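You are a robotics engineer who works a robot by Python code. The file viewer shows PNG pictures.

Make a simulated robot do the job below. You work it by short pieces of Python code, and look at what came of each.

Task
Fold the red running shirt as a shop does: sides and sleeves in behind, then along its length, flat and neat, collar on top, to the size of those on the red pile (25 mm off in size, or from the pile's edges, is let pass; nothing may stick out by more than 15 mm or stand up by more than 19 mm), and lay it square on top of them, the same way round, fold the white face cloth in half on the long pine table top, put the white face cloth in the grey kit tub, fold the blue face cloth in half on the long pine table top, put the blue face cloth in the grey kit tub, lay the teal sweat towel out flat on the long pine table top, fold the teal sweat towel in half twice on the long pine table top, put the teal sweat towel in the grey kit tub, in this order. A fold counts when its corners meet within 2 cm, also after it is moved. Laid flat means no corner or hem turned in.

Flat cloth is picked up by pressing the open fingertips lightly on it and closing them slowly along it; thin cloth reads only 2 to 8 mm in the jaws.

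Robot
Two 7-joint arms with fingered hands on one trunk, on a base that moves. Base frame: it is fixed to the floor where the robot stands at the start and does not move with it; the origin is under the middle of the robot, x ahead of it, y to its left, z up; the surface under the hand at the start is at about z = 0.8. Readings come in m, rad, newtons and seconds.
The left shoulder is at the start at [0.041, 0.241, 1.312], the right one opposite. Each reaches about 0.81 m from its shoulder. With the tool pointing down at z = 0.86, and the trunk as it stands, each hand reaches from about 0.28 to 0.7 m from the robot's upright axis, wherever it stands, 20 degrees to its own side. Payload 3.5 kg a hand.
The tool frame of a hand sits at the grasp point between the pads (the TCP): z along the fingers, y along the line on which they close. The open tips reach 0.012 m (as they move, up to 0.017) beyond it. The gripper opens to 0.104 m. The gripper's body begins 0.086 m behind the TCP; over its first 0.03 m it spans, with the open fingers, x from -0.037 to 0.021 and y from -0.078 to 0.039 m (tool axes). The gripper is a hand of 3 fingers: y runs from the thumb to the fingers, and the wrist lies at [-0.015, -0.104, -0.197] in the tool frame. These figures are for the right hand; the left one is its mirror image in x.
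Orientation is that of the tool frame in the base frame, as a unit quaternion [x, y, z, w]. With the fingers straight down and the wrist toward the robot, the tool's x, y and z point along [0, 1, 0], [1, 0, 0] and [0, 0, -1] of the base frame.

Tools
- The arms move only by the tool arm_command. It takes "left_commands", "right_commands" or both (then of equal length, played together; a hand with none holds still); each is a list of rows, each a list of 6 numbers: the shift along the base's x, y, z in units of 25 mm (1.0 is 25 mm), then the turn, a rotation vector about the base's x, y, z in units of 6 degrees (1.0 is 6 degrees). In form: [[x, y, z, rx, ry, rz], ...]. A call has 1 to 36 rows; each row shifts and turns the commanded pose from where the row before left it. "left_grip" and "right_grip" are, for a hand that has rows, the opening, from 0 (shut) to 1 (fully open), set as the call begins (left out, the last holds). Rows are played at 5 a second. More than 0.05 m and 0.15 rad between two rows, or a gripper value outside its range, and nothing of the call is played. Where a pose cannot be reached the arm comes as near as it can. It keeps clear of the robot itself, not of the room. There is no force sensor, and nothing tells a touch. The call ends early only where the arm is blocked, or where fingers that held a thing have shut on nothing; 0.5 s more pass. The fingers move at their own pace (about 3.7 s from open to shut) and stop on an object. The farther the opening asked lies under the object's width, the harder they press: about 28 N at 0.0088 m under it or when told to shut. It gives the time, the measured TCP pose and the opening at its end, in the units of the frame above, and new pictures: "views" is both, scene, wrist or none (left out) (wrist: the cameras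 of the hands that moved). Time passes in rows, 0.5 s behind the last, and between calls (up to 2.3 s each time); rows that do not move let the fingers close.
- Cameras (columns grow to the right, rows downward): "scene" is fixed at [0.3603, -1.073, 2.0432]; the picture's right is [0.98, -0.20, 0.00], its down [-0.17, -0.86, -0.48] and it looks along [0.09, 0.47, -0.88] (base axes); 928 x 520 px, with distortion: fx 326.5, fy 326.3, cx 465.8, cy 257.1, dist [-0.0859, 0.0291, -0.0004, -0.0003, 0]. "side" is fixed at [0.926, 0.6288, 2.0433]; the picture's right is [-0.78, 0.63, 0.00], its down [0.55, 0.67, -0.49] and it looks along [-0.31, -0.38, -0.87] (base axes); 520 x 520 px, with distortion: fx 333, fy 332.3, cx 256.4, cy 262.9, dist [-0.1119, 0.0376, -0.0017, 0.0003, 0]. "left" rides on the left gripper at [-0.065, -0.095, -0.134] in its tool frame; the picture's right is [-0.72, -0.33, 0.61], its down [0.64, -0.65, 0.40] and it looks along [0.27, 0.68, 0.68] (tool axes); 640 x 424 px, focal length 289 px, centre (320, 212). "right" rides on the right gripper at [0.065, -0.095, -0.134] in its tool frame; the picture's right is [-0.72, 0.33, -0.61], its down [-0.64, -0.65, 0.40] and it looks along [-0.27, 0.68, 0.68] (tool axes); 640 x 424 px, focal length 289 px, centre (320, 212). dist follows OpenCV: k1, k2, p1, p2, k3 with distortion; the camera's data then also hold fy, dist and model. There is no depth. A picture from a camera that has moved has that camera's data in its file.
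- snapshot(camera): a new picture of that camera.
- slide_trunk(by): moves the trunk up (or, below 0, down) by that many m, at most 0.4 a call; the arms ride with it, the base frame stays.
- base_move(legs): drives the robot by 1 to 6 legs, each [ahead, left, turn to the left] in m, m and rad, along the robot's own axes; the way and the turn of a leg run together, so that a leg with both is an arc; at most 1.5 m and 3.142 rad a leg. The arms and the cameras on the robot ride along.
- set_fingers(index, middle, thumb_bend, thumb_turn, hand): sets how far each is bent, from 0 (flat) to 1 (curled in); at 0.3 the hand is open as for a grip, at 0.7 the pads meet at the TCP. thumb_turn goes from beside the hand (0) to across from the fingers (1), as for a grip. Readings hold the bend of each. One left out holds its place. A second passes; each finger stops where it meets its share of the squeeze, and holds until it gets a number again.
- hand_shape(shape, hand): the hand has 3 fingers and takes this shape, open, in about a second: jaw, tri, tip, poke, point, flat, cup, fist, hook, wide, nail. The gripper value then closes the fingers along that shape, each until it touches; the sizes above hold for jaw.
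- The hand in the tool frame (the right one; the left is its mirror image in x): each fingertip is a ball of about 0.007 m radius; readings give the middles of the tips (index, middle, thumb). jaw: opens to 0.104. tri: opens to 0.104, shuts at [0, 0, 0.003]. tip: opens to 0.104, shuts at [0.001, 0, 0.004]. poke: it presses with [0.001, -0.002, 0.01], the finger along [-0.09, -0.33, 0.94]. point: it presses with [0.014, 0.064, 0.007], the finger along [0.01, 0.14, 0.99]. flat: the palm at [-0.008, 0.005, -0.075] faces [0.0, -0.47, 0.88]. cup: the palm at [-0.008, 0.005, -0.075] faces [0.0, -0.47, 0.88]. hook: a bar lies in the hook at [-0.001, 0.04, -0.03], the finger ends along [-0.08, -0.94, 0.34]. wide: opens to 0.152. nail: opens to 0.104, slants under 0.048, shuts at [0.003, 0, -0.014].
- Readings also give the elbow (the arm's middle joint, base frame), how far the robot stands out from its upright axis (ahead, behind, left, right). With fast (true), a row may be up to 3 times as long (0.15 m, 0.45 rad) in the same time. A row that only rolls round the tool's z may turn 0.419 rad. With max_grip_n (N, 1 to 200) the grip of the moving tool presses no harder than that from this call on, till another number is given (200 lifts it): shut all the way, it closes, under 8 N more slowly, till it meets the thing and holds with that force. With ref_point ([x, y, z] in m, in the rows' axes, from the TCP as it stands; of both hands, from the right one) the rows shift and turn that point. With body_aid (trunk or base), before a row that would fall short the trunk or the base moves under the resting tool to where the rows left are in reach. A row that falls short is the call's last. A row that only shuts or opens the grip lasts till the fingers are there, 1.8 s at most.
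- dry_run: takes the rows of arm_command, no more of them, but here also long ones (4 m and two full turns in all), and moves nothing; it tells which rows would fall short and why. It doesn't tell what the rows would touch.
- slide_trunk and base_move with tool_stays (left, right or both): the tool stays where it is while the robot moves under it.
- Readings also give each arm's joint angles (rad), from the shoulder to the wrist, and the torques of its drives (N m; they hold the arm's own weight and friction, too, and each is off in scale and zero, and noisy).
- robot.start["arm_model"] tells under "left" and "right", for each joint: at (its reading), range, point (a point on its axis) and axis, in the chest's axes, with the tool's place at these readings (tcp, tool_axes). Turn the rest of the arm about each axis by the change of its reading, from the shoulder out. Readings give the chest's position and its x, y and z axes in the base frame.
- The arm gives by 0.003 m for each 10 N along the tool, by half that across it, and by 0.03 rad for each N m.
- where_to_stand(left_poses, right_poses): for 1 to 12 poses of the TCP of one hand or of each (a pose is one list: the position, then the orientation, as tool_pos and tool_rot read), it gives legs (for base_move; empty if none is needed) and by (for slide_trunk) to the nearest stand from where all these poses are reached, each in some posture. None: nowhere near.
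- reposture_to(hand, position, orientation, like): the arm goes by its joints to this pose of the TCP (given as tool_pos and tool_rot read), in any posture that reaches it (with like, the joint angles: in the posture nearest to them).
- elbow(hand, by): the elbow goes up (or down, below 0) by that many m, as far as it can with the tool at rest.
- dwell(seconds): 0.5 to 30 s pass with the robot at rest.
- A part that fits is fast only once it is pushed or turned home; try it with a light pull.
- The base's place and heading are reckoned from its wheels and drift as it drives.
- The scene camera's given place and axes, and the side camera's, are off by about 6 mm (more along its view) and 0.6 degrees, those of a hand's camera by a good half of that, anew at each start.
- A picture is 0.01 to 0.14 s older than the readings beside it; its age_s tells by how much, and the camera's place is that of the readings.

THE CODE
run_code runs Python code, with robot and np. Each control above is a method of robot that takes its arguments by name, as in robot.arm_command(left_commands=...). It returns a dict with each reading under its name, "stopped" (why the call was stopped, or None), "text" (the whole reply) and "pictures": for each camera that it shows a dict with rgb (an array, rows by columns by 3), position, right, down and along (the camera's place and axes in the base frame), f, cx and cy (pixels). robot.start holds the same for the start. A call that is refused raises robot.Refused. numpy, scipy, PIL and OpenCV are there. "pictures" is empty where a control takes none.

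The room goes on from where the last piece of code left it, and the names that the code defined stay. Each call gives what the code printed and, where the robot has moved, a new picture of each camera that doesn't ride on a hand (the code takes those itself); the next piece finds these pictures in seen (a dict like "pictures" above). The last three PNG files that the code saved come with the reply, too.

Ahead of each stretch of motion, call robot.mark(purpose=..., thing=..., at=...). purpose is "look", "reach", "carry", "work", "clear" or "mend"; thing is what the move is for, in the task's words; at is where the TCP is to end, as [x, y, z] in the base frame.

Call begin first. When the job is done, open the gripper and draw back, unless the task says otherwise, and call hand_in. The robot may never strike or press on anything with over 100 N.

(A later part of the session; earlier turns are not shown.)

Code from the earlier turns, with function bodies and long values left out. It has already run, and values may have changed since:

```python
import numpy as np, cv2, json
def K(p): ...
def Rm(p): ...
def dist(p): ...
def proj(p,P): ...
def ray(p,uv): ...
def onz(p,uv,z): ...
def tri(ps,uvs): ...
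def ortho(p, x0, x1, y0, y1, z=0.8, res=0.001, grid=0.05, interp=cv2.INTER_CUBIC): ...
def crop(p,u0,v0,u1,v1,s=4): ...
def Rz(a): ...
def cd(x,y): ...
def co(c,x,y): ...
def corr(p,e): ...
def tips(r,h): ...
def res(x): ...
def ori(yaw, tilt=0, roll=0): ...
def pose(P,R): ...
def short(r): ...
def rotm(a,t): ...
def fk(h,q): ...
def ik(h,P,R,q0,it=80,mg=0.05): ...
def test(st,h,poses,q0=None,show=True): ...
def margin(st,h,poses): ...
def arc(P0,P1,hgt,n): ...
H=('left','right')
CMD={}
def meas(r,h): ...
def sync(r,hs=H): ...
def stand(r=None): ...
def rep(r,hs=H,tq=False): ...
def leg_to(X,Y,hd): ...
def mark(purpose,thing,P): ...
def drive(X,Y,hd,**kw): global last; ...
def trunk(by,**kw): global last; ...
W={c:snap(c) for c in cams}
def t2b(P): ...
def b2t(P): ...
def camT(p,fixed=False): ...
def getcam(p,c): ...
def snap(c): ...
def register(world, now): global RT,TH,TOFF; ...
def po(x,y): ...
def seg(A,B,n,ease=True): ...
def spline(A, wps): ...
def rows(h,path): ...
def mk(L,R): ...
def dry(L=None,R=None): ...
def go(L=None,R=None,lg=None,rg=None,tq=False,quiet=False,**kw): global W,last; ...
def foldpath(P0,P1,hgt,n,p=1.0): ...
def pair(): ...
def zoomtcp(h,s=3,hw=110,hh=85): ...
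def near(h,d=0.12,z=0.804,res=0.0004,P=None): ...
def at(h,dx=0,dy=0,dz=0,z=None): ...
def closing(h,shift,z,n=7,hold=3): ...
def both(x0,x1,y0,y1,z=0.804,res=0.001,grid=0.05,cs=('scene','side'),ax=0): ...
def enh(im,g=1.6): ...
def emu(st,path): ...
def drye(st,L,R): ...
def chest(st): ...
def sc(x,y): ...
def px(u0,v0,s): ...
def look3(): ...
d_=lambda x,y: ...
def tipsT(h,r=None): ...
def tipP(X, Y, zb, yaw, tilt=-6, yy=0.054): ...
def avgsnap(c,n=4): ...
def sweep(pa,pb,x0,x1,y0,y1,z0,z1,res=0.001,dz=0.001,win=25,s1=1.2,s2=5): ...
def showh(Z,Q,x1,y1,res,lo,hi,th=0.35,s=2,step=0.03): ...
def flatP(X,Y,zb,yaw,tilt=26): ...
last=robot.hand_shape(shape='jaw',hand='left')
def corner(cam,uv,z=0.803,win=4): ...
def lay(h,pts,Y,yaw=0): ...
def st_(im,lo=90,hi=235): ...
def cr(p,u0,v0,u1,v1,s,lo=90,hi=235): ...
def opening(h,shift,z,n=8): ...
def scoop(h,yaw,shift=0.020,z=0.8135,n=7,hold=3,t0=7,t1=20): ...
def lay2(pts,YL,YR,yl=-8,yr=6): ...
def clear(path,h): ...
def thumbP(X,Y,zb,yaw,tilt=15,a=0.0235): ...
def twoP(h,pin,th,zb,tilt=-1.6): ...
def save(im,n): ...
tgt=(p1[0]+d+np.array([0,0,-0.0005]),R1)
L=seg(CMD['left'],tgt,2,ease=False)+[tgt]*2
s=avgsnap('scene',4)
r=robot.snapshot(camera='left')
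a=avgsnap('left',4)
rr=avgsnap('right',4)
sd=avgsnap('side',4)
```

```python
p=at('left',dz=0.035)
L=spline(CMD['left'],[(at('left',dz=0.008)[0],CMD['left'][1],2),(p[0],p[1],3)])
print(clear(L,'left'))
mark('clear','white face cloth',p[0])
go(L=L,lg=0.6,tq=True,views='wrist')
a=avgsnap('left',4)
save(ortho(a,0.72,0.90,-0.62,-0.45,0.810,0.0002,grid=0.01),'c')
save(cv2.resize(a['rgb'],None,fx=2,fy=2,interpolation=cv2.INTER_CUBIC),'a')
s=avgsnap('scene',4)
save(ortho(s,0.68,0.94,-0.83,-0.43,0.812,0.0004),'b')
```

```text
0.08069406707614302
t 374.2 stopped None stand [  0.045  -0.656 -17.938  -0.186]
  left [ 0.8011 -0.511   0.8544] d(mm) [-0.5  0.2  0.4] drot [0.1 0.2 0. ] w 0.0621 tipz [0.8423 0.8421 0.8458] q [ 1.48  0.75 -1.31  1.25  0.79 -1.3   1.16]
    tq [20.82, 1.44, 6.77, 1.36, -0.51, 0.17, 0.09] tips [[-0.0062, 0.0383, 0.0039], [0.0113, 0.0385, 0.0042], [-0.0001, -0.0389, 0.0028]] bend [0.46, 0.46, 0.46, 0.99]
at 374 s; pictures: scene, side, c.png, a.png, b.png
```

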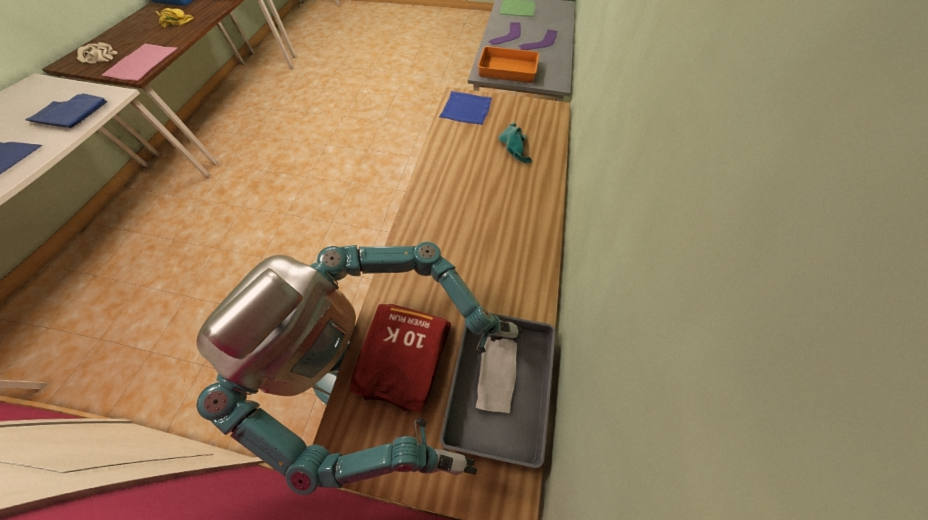

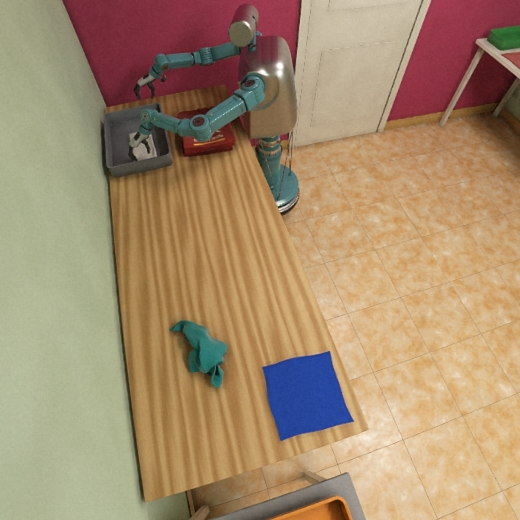

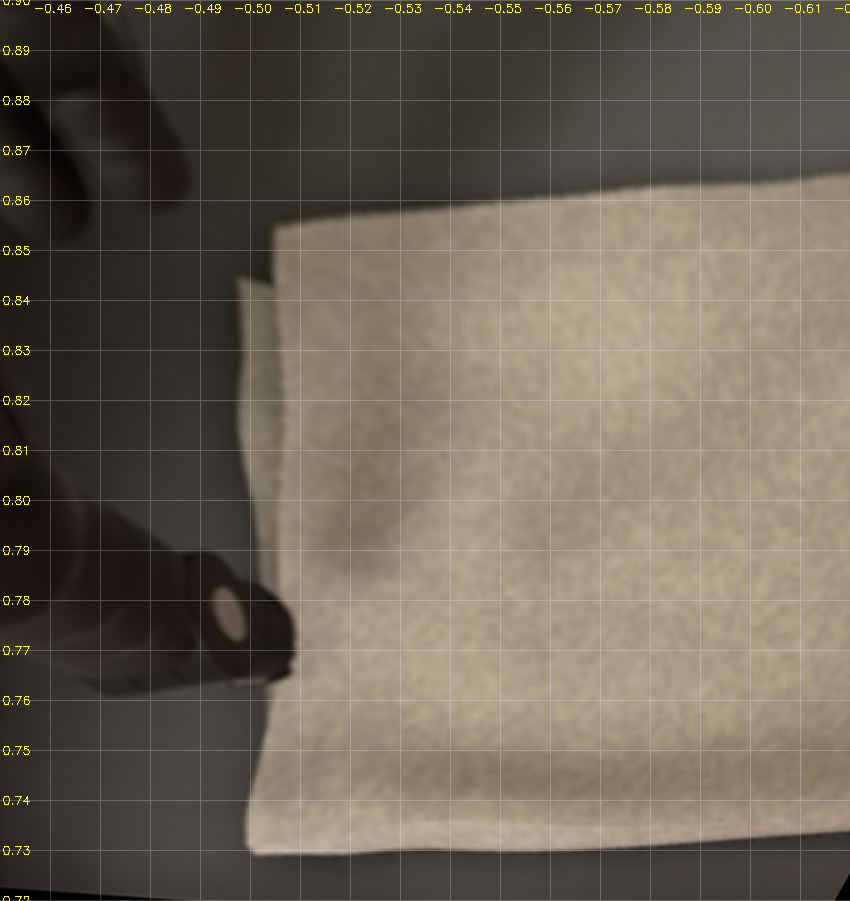

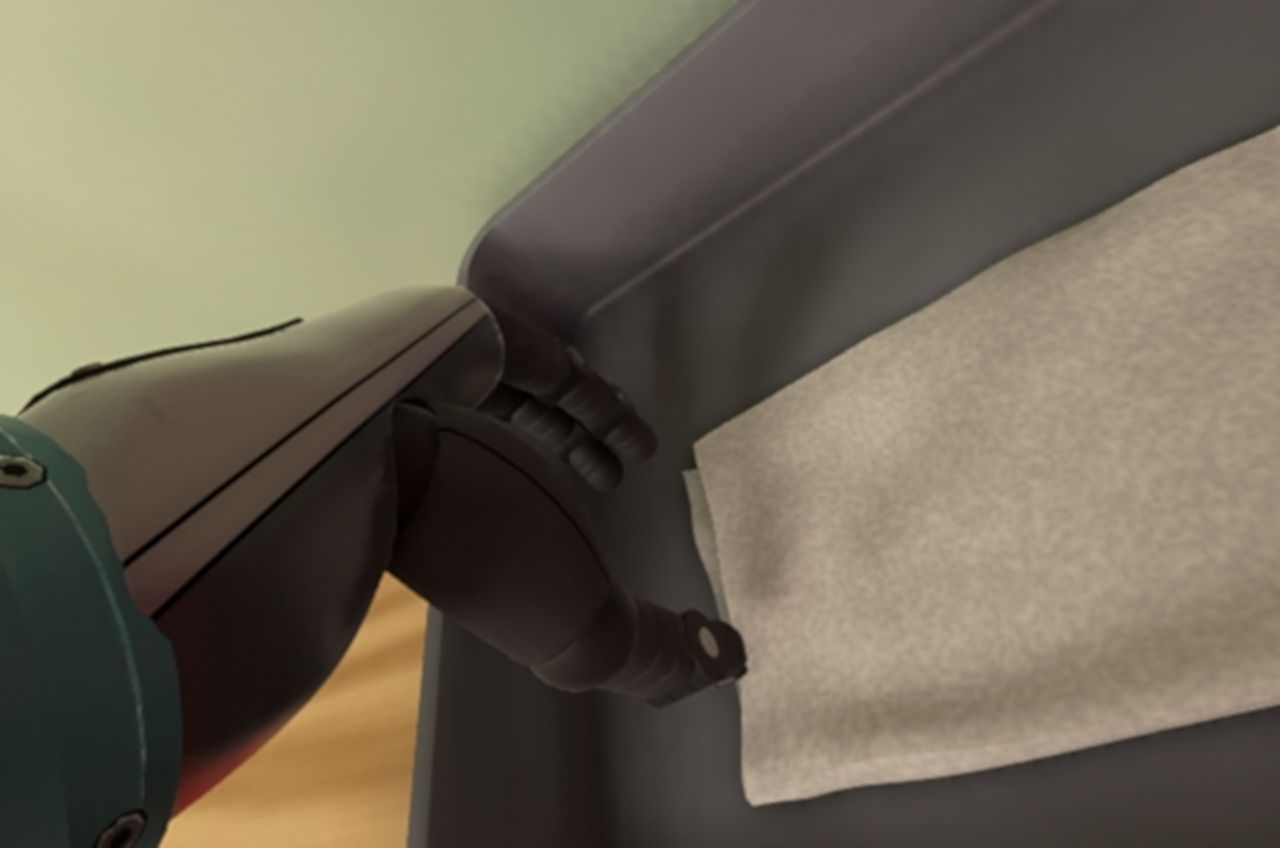

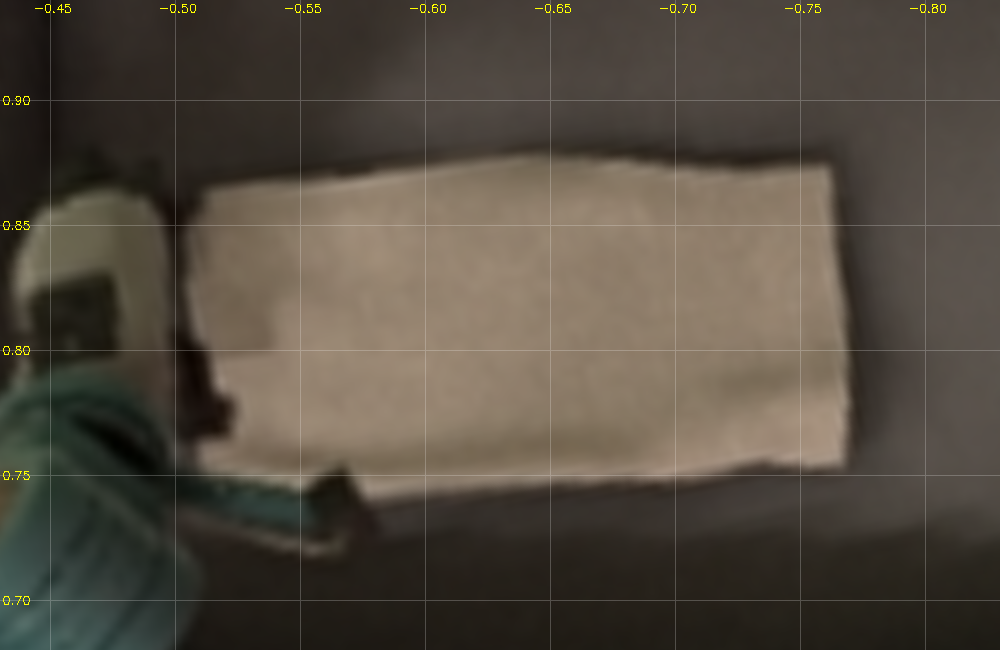

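```python
rr=avgsnap('right',8)
print(rr['position'])
save(cr(rr,20,80,160,190,8,lo=15,hi=130),'a')
sd=avgsnap('side',6)
save(ortho(sd,0.20,0.58,0.62,1.02,0.804,0.0005,grid=0.02),'b')
save(ortho(rr,0.72,0.90,-0.82,-0.68,0.813,0.0002,grid=0.01),'c')
```

```text
[ 0.61077932 -0.85265739  1.0290145 ]
at 374 s; pictures: a.png, b.png, c.png
```

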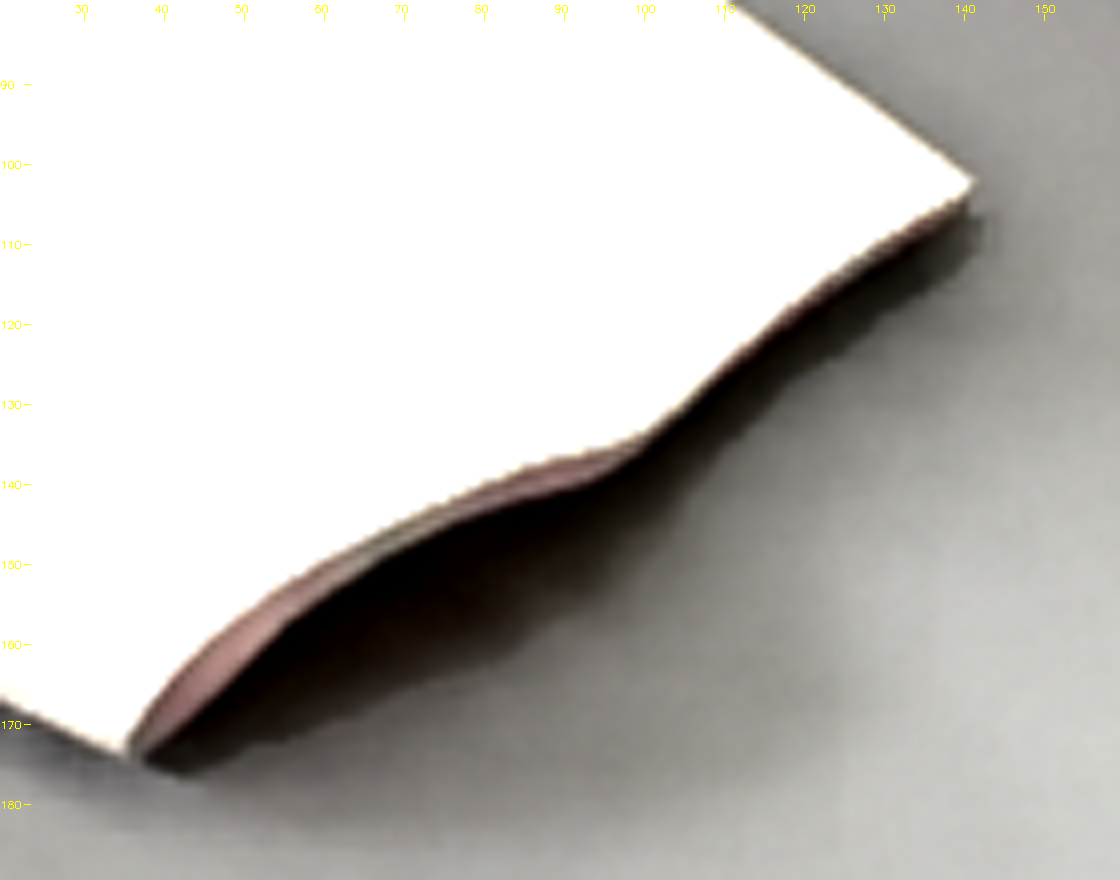

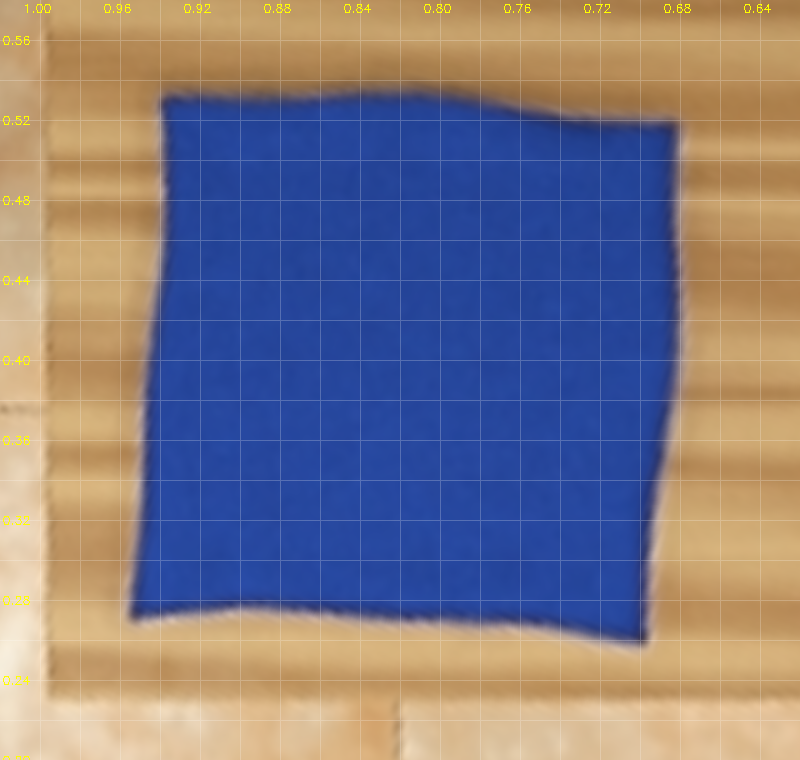

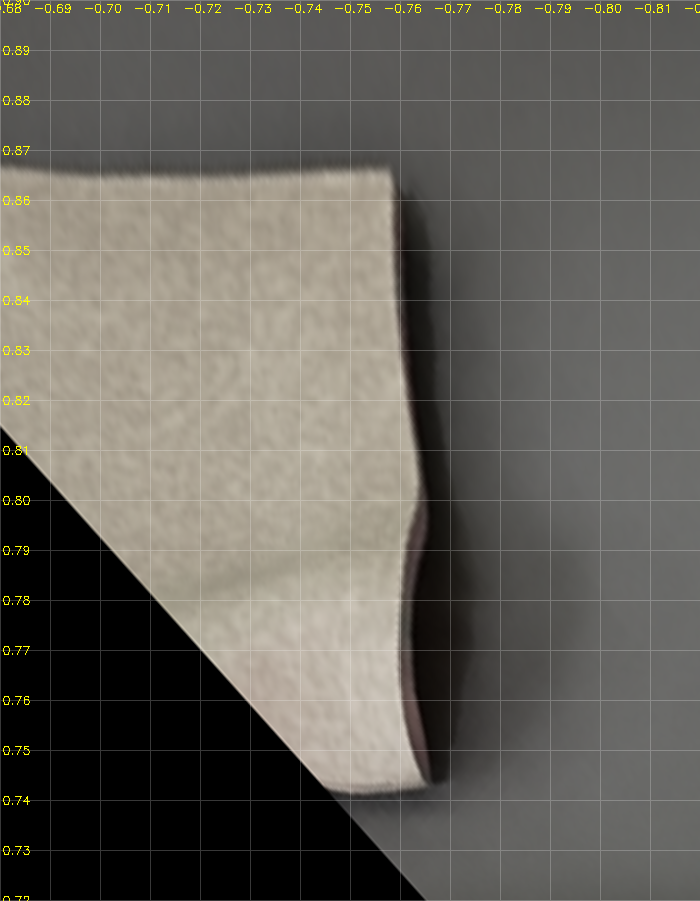

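```python
ST=(-0.11,0.825,-2.0)
rl,rr_=emu(ST,[(np.array([0.385,0.925,0.935]),ori(-4,4)),(np.array([0.372,0.715,0.935]),ori(-4,4))])
print(rl[0],rr_[0])
L=spline(CMD['left'],[(np.array([0.785,-0.52,0.925]),ori(12,6),4),(np.array([0.68,-0.60,0.965]),ori(-4,8),5),(rl[0],rl[1],7)])
R=spline(CMD['right'],[(np.array([0.69,-0.925,0.945]),CMD['right'][1],4),(np.array([0.60,-0.915,0.95]),ori(-18,7),5),(rr_[0],rr_[1],7)])
print(clear(L,'left'),CMD['right'])
r=dry(L,R)
print(leg_to(*ST),np.hypot(*leg_to(*ST)[:2]))
```

```text
[ 0.5487639  -0.69555005  0.935     ] [ 0.4785997  -0.89390827  0.935     ]
0.09766725305009372 (array([ 0.71994831, -0.9273377 ,  0.9144    ]), array([[ 0.08942899,  0.98166794,  0.1683167 ],
       [ 0.99597634, -0.08715799, -0.02084732],
       [-0.005795  ,  0.1695038 , -0.9855125 ]]))
every row is in reach
left fingertips at the last pose, as now bent (base frame): [[0.278, -0.903, 0.934], [0.289, -0.89, 0.934], [0.225, -0.847, 0.93]]
right fingertips at the last pose, as now bent (base frame): [[0.144, -1.051, 0.934], [0.134, -1.064, 0.934], [0.088, -1.008, 0.93]]
[-0.41065056602874445, 1.4361634002934052, 0.2781632802494173] 1.4937199201061904
at 374 s; pictures: scene, side
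```

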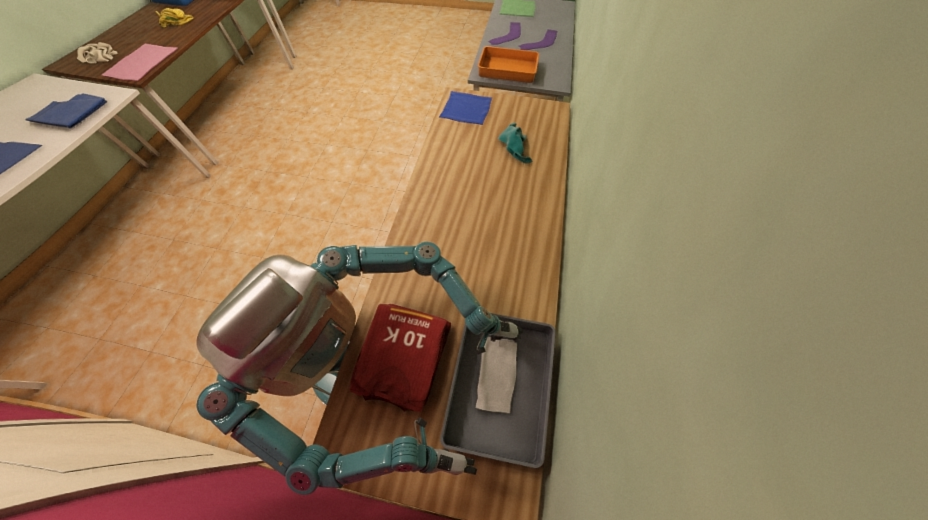

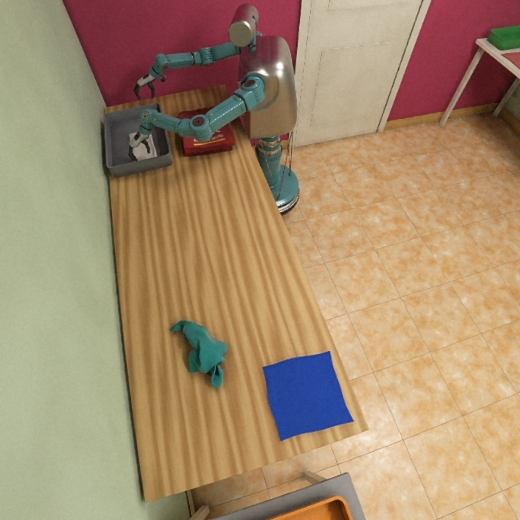

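```python
mark('clear','white face cloth',rl[0])
go(L,R,lg=0.36,rg=0.36,views='wrist')
mark('reach','blue face cloth',(0.385,0.925,0.935))
drive(*ST)
for c in ('left','right','side','scene'): W[c]=avgsnap(c,3)
save(np.concatenate([ortho(W[c],0.20,0.58,0.62,1.02,0.804,0.0005,grid=0.02) for c in ('left','right')],1),'a')
```

```text
t 377.9 stopped None stand [  0.045  -0.656 -17.938  -0.186]
  left [ 0.5484 -0.695   0.9353] d(mm) [-0.4  0.6  0.3] drot [-0.   0.2  0.1] w 0.0351 tipz [0.9263 0.9263 0.9239] q [ 1.57  0.68 -1.35  2.26  0.8  -1.67  1.42]
  right [ 0.4781 -0.8941  0.9355] d(mm) [-0.5 -0.1  0.5] drot [ 0.  -0.1  0.1] w 0.0374 tipz [0.9262 0.9261 0.9236] q [ 1.3   0.49 -1.08  2.25  0.61 -1.95  1.32]
t 385.2 stopped None stand [-0.126  0.805 -1.265 -0.186]
  left [0.3677 0.9109 0.9352] d(mm) [0. 0. 0.] drot [0. 0. 0.] w 0.0351 tipz [0.9261 0.9261 0.9239] q [ 1.57  0.68 -1.35  2.26  0.8  -1.67  1.42]
  right [0.3559 0.7003 0.9355] d(mm) [0. 0. 0.] drot [0. 0. 0.] w 0.0374 tipz [0.9262 0.9262 0.9236] q [ 1.3   0.49 -1.08  2.25  0.61 -1.95  1.32]
at 385 s; pictures: scene, side, a.png
```

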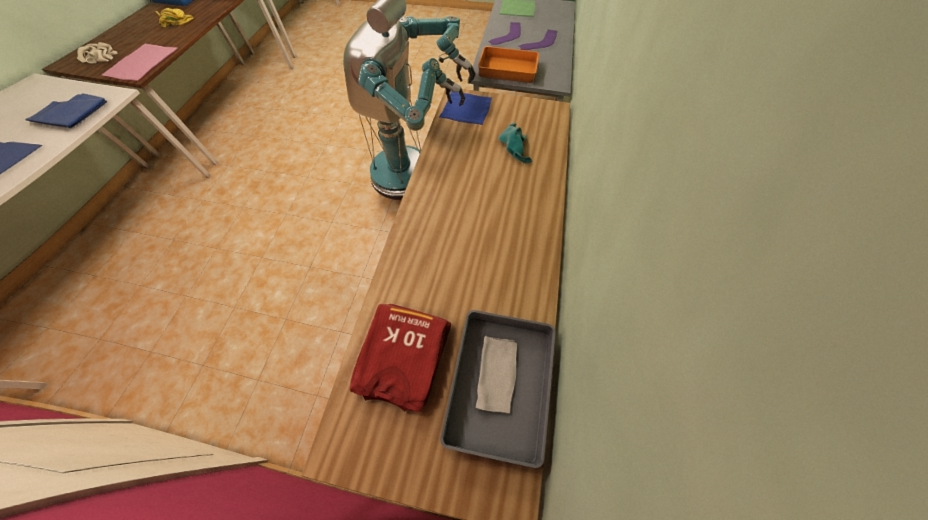

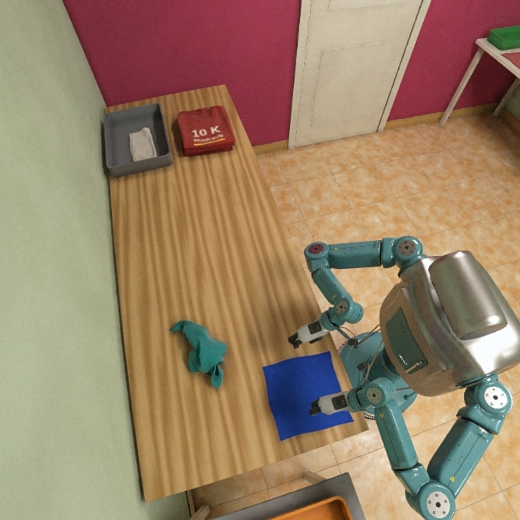

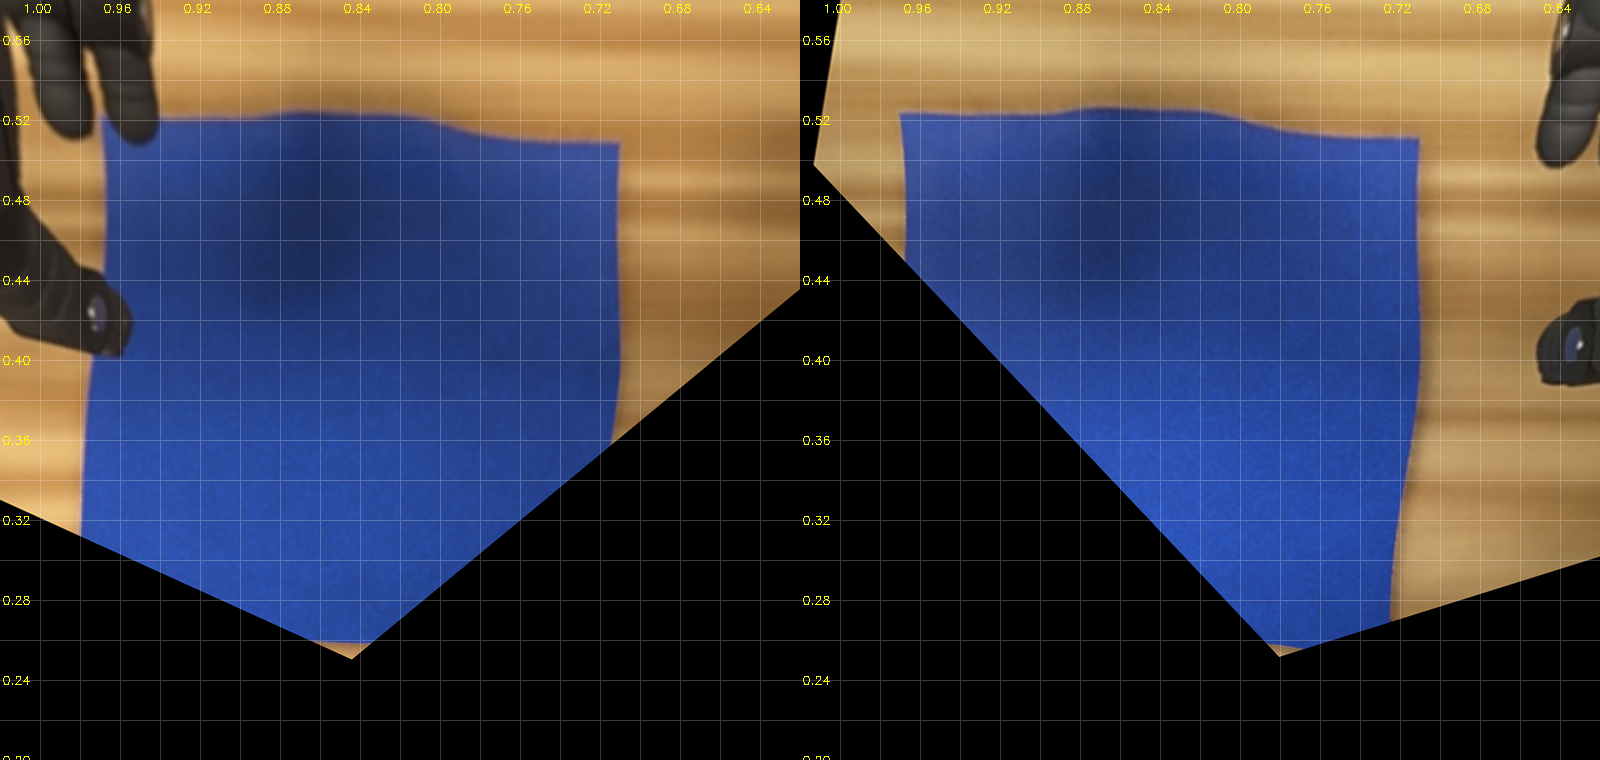

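```python
register([(0.531,0.940),(0.519,0.680)],[(0.5225,0.9695),(0.510,0.710)])
print(stand())
for c in ('left','right'): W[c]=avgsnap(c,3)
def bluemask(p,z=0.804):
    im=ortho(p,0.22,0.56,0.64,0.99,z,0.0005,grid=0,interp=cv2.INTER_LINEAR).astype(np.float32)
    return (im[...,2]-im[...,0])/(im.sum(2)+20),im
xs=np.arange(0.56,0.22,-0.0005);ys=np.arange(0.99,0.64,-0.0005)
def edges(p,th=-0.0):
    m,im=bluemask(p);m=cv2.GaussianBlur(m,(0,0),1.5);b=m>0.02;ok=im.sum(2)>5
    out={}
    for X in np.arange(0.27,0.53,0.02):
        i=np.argmin(abs(xs-X));j=np.where(b[i])[0]
        if len(j): out[('side',round(X,2))]=(round(ys[j[0]],4) if ok[i,max(j[0]-6,0)] else None,round(ys[j[-1]],4) if ok[i,min(j[-1]+6,len(ys)-1)] else None)
    for Y in np.arange(0.70,0.95,0.02):
        j=np.argmin(abs(ys-Y));i=np.where(b[:,j])[0]
        if len(i): out[('end',round(Y,2))]=(round(xs[i[0]],4) if ok[max(i[0]-6,0),j] else None,round(xs[i[-1]],4) if ok[min(i[-1]+6,len(xs)-1),j] else None)
    return out
es=[edges(p) for p in (sd,W['left'],W['right'])]
for k in es[0]: print(k[0],float(k[1]),[tuple(None if v is None else float(v) for v in e.get(k,())) for e in es])
```

```text
reg -0.11523536685993759 [-0.01037804  0.03080754  0.        ] res [[0.0, 0.2], [-0.0, -0.2]]
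(np.float64(-0.11671080885019643), np.float64(0.7737452715113267), np.float64(-1.1492747686394496), -0.18619999999999992)
side 0.27 [(0.825, 0.697), (None, None), (None, None)]
side 0.29 [(0.9535, 0.6965), (None, None), (None, 0.6945)]
side 0.31 [(0.951, 0.6945), (None, None), (None, 0.693)]
side 0.33 [(0.9495, 0.692), (0.9495, None), (None, 0.6905)]
side 0.35 [(0.9485, 0.6885), (0.9485, None), (None, 0.6875)]
side 0.37 [(0.948, 0.6855), (0.9475, 0.6845), (None, 0.684)]
side 0.39 [(0.947, 0.682), (0.946, 0.6815), (None, 0.6815)]
side 0.41 [(0.945, 0.681), (0.944, 0.68), (None, 0.68)]
side 0.43 [(0.942, 0.6805), (0.942, 0.6805), (None, 0.68)]
side 0.45 [(0.9395, 0.6815), (0.9395, 0.6815), (None, 0.681)]
side 0.47 [(0.938, 0.6825), (0.9375, 0.682), (0.9375, 0.682)]
side 0.49 [(0.938, 0.682), (0.937, 0.682), (0.9375, 0.682)]
side 0.51 [(0.9385, 0.6815), (0.938, 0.681), (0.9385, 0.681)]
end 0.7 [(0.5195, 0.26), (0.518, None), (0.5205, None)]
end 0.72 [(0.52, 0.261), (0.518, None), (0.5205, None)]
end 0.74 [(0.522, 0.265), (0.52, None), (0.5225, None)]
end 0.76 [(0.526, 0.268), (0.524, None), (0.5265, None)]
end 0.78 [(0.53, 0.268), (0.5295, None), (0.5315, None)]
end 0.8 [(0.533, 0.2695), (0.5315, None), (0.5335, None)]
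end 0.82 [(0.534, 0.27), (0.5315, 0.2675), (0.534, None)]
end 0.84 [(0.5335, 0.2715), (0.5325, None), (0.535, None)]
end 0.86 [(0.5325, 0.2735), (0.53, None), (0.532, None)]
end 0.88 [(0.5315, 0.275), (0.5295, None), (0.5315, None)]
end 0.9 [(0.5315, 0.2755), (0.529, None), (0.531, None)]
end 0.92 [(0.5325, 0.2735), (0.52, None), (0.5315, None)]
end 0.94 [(0.446, 0.272), (0.438, None), (0.531, 0.526)]
at 385 s; pictures: none, as the robot has not moved
```

```python
PL=np.array([0.4033,0.920,0.8125]);PR=np.array([0.3913,0.7065,0.8133]);Ro=ori(-4.5,1.5)
L=spline(CMD['left'],[(PL+[0,0,0.03],Ro,6),(PL,Ro,4)])
R=spline(CMD['right'],[(PR+[0,0,0.03],Ro,6),(PR,Ro,4)])
mark('reach','blue face cloth',PR)
go(L,R,lg=0.36,rg=0.36,tq=True,views='wrist')
for h in H: print(tips(last,h))
save(np.concatenate([ortho(W[c],0.34,0.56,0.64,0.99,0.804,0.0005,grid=0.02) for c in ('left','right')],1),'a')
```

```text
t 387.6 stopped None stand [-0.117  0.774 -1.149 -0.187]
  left [0.4033 0.9204 0.8145] d(mm) [-0.   0.4  2. ] drot [-0.2 -0.1 -0.1] w 0.0359 tipz [0.8045 0.8045 0.8046] q [ 1.35  0.8  -1.48  2.09  0.56 -1.33  1.33]
    tq [13.58, 0.93, 5.11, 1.66, -0.26, 0.14, 0.12] tips [[-0.0065, 0.0258, 0.0038], [0.0113, 0.0253, 0.0037], [0.0006, -0.0261, 0.0022]] bend [0.55, 0.56, 0.56, 1.0]
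  right [0.3907 0.7073 0.8152] d(mm) [-0.6  0.8  1.9] drot [0.2 0.2 0.2] w 0.0377 tipz [0.8046 0.8046 0.8045] q [ 1.18  0.42 -1.31  1.97  0.4  -1.67  1.38]
    tq [9.59, -0.04, 3.69, 2.32, -0.03, 0.15, -0.02] tips [[0.0059, 0.0267, 0.0042], [-0.0111, 0.0262, 0.0042], [-0.0001, -0.0256, 0.0031]] bend [0.56, 0.56, 0.56, 1.0]
[[0.42856843 0.91180598 0.81145765]
 [0.42948302 0.92958976 0.81148148]
 [0.37737308 0.9230134  0.8115568 ]]
[[0.41781683 0.71119559 0.81162072]
 [0.41604318 0.69428106 0.81156887]
 [0.36520266 0.7091367  0.81151995]]
at 388 s; pictures: scene, side, a.png
```

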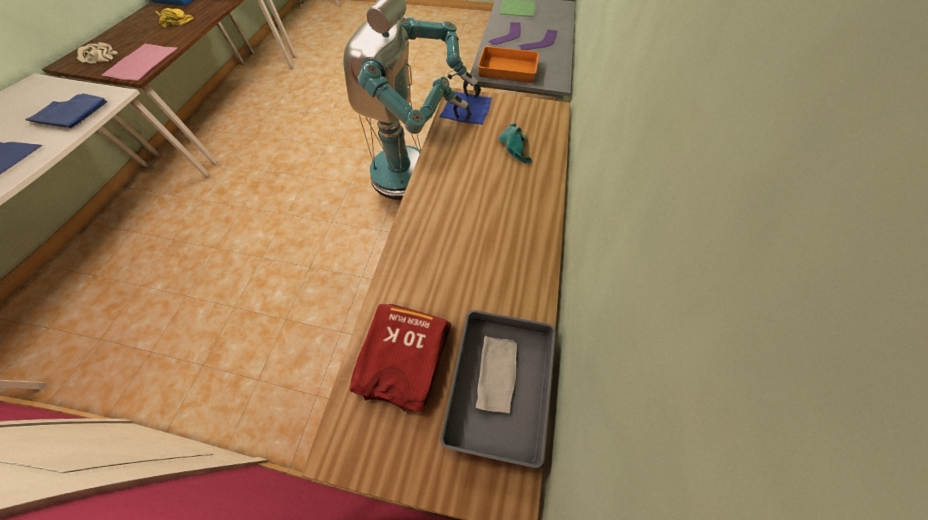

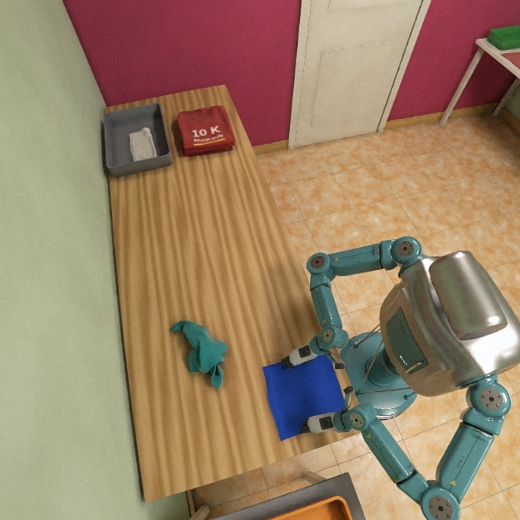

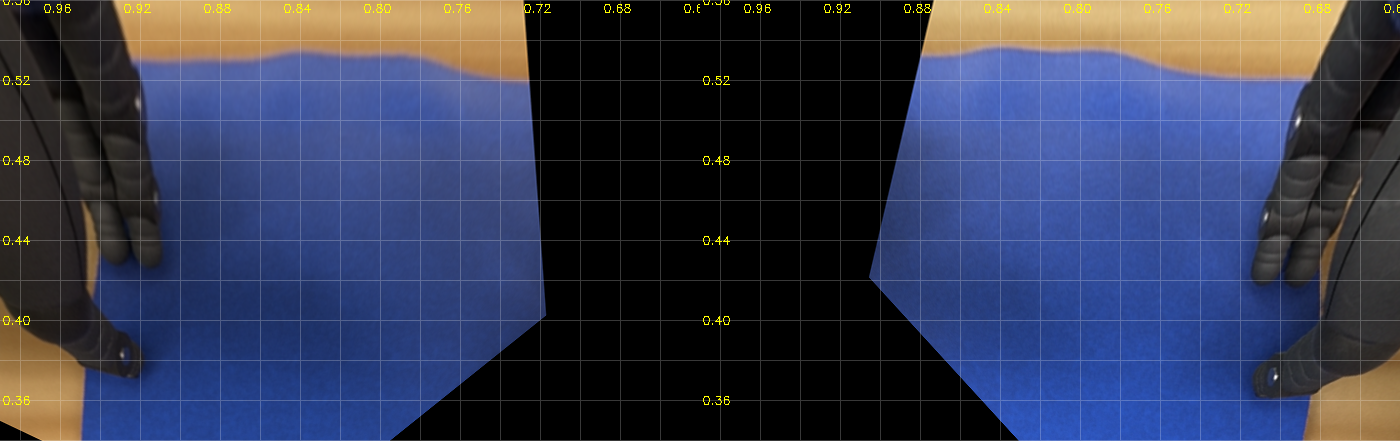

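```python
mark('work','blue face cloth',PR)
go(closing('left',0,0.8125,6,3),closing('right',0,0.8133,6,3),lg=0,rg=0,tq=True,views='wrist')
save(np.concatenate([W['left']['rgb'],W['right']['rgb']],1),'a')
W['side']=snap('side')
save(ortho(W['side'],0.20,0.58,0.62,1.02,0.804,0.0005,grid=0.02),'b')
```

```text
t 391.3 stopped None stand [-0.117  0.774 -1.149 -0.187]
  left [0.4031 0.92   0.8151] d(mm) [-0.2 -0.   2.6] drot [-0.3 -0.2 -0.1] w 0.0 tipz [0.8033 0.8045 0.8042] q [ 1.35  0.8  -1.48  2.1   0.56 -1.33  1.33]
    tq [12.73, 0.8, 4.77, 1.35, -0.34, 0.11, 0.14] tips [[-0.0063, 0.0055, 0.005], [0.0066, 0.004, 0.0037], [-0.0011, -0.0098, 0.0036]] bend [0.68, 0.7, 0.7, 1.0]
  right [0.3902 0.7077 0.8159] d(mm) [-1.1  1.2  2.6] drot [0.1 0.1 0.2] w 0.0 tipz [0.8043 0.8049 0.8051] q [ 1.18  0.42 -1.31  1.97  0.4  -1.67  1.38]
    tq [9.18, 0.41, 3.55, 1.76, -0.24, 0.03, -0.01] tips [[0.0054, 0.0041, 0.0047], [-0.0137, 0.0038, 0.0041], [-0.0003, -0.0099, 0.0036]] bend [0.7, 0.71, 0.7, 1.0]
at 391 s; pictures: scene, side, a.png, b.png
```

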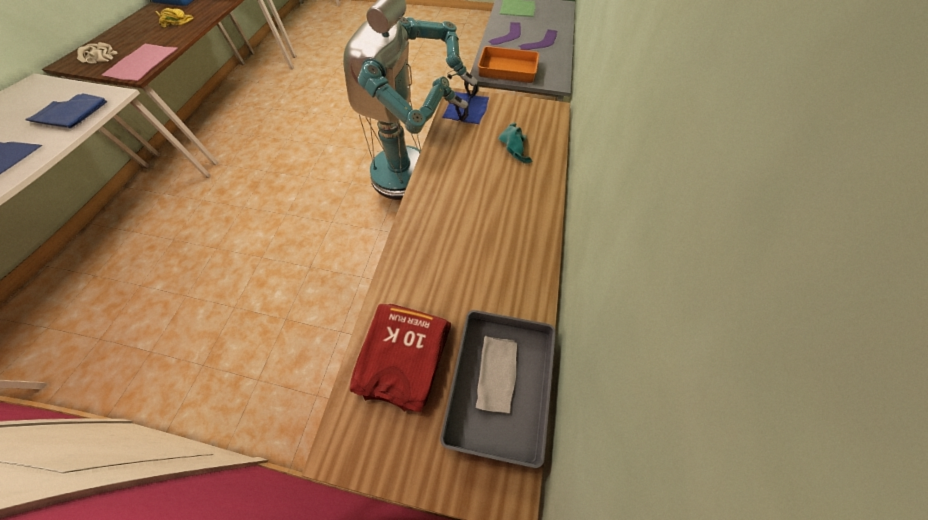

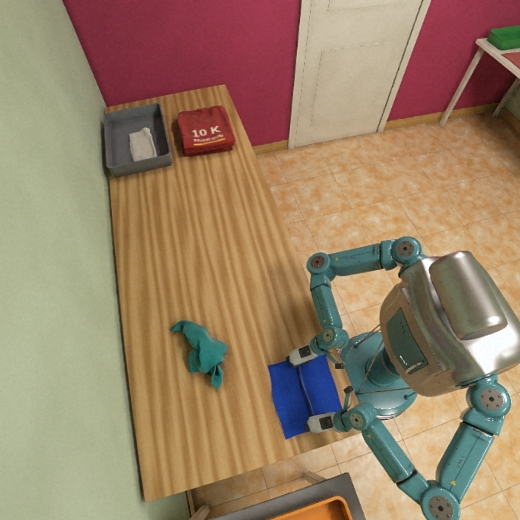

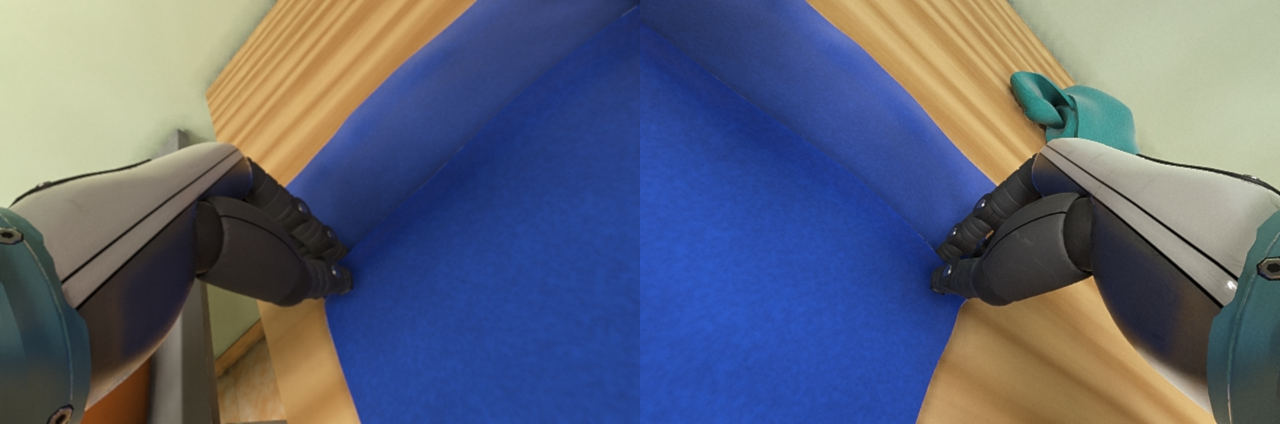

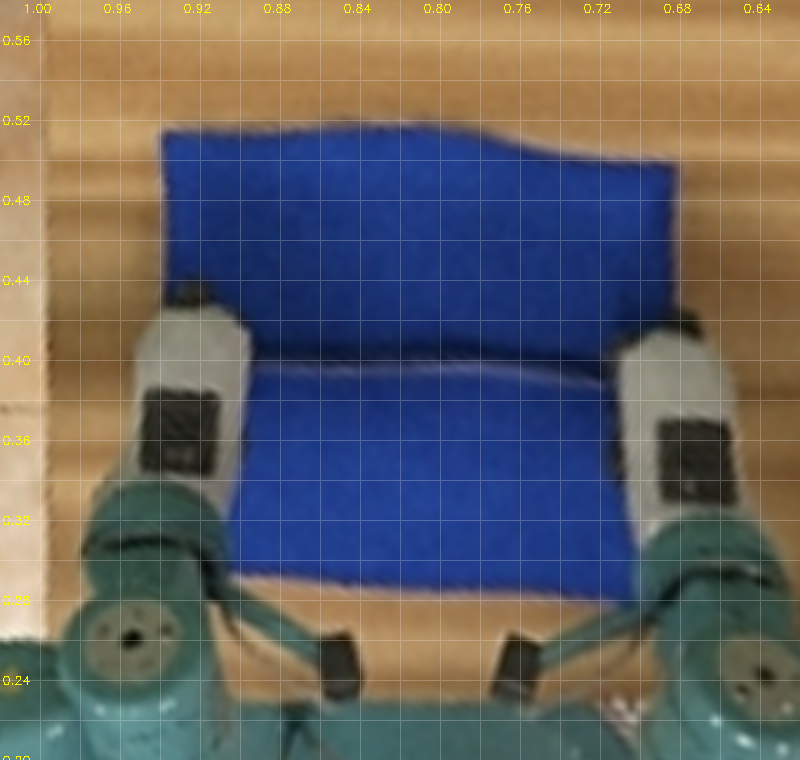

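```python
YL,YR=0.907,0.693
L=spline(CMD['left'],[(np.array([0.408,0.9195,0.845]),ori(-4.3,2),3),(np.array([0.455,0.914,0.925]),ori(-3,7),5),(np.array([0.545,YL,0.952]),ori(-1.3,14),6)])
R=spline(CMD['right'],[(np.array([0.3965,0.706,0.845]),ori(-4.3,2),3),(np.array([0.449,0.700,0.925]),ori(-3,7),5),(np.array([0.545,YR,0.952]),ori(-1.3,14),6)])
r=dry(L,R)
assert 'fall short' not in r['text']
mark('work','blue face cloth',R[-1][0])
go(L,R,tq=True,views='wrist')
for c in ('left','right','side','scene'): W[c]=avgsnap(c,3)
save(np.concatenate([W['left']['rgb'],W['right']['rgb']],1),'a')
save(cr(W['side'],220,320,350,450,6,lo=10,hi=220),'b')
save(cr(W['scene'],440,50,560,150,7,lo=10,hi=220),'c')
```

```text
every row is in reach
left fingertips at the last pose, as now bent (base frame): [[0.852, 0.638, 0.949], [0.856, 0.651, 0.949], [0.841, 0.649, 0.946]]
right fingertips at the last pose, as now bent (base frame): [[0.775, 0.451, 0.95], [0.767, 0.433, 0.95], [0.76, 0.451, 0.946]]
t 394.9 stopped None stand [-0.117  0.774 -1.149 -0.186]
  left [0.5455 0.907  0.9524] d(mm) [0.5 0.  0.4] drot [ 0.2 -0.2 -0.1] w 0.0 tipz [0.9419 0.941  0.9395] q [ 1.59  0.61 -1.34  1.71  0.64 -1.3   1.13]
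    tq [19.43, 0.51, 7.61, 1.29, -0.88, 0.27, 0.17] tips [[-0.0063, 0.0055, 0.005], [0.0075, 0.0039, 0.0055], [-0.0011, -0.0098, 0.0036]] bend [0.68, 0.7, 0.7, 1.0]
  right [0.5446 0.6932 0.9523] d(mm) [-0.4  0.2  0.3] drot [ 0.1 -0.1 -0. ] w 0.0 tipz [0.9419 0.9425 0.9398] q [ 1.47  0.34 -1.16  1.58  0.48 -1.44  1.07]
    tq [13.36, 0.31, 5.2, 2.2, -0.64, 0.35, 0.0] tips [[0.0057, 0.0045, 0.0046], [-0.0141, 0.0032, 0.0037], [0.0012, -0.0084, 0.0036]] bend [0.7, 0.71, 0.7, 1.0]
at 396 s; pictures: scene, side, a.png, b.png, c.png
```

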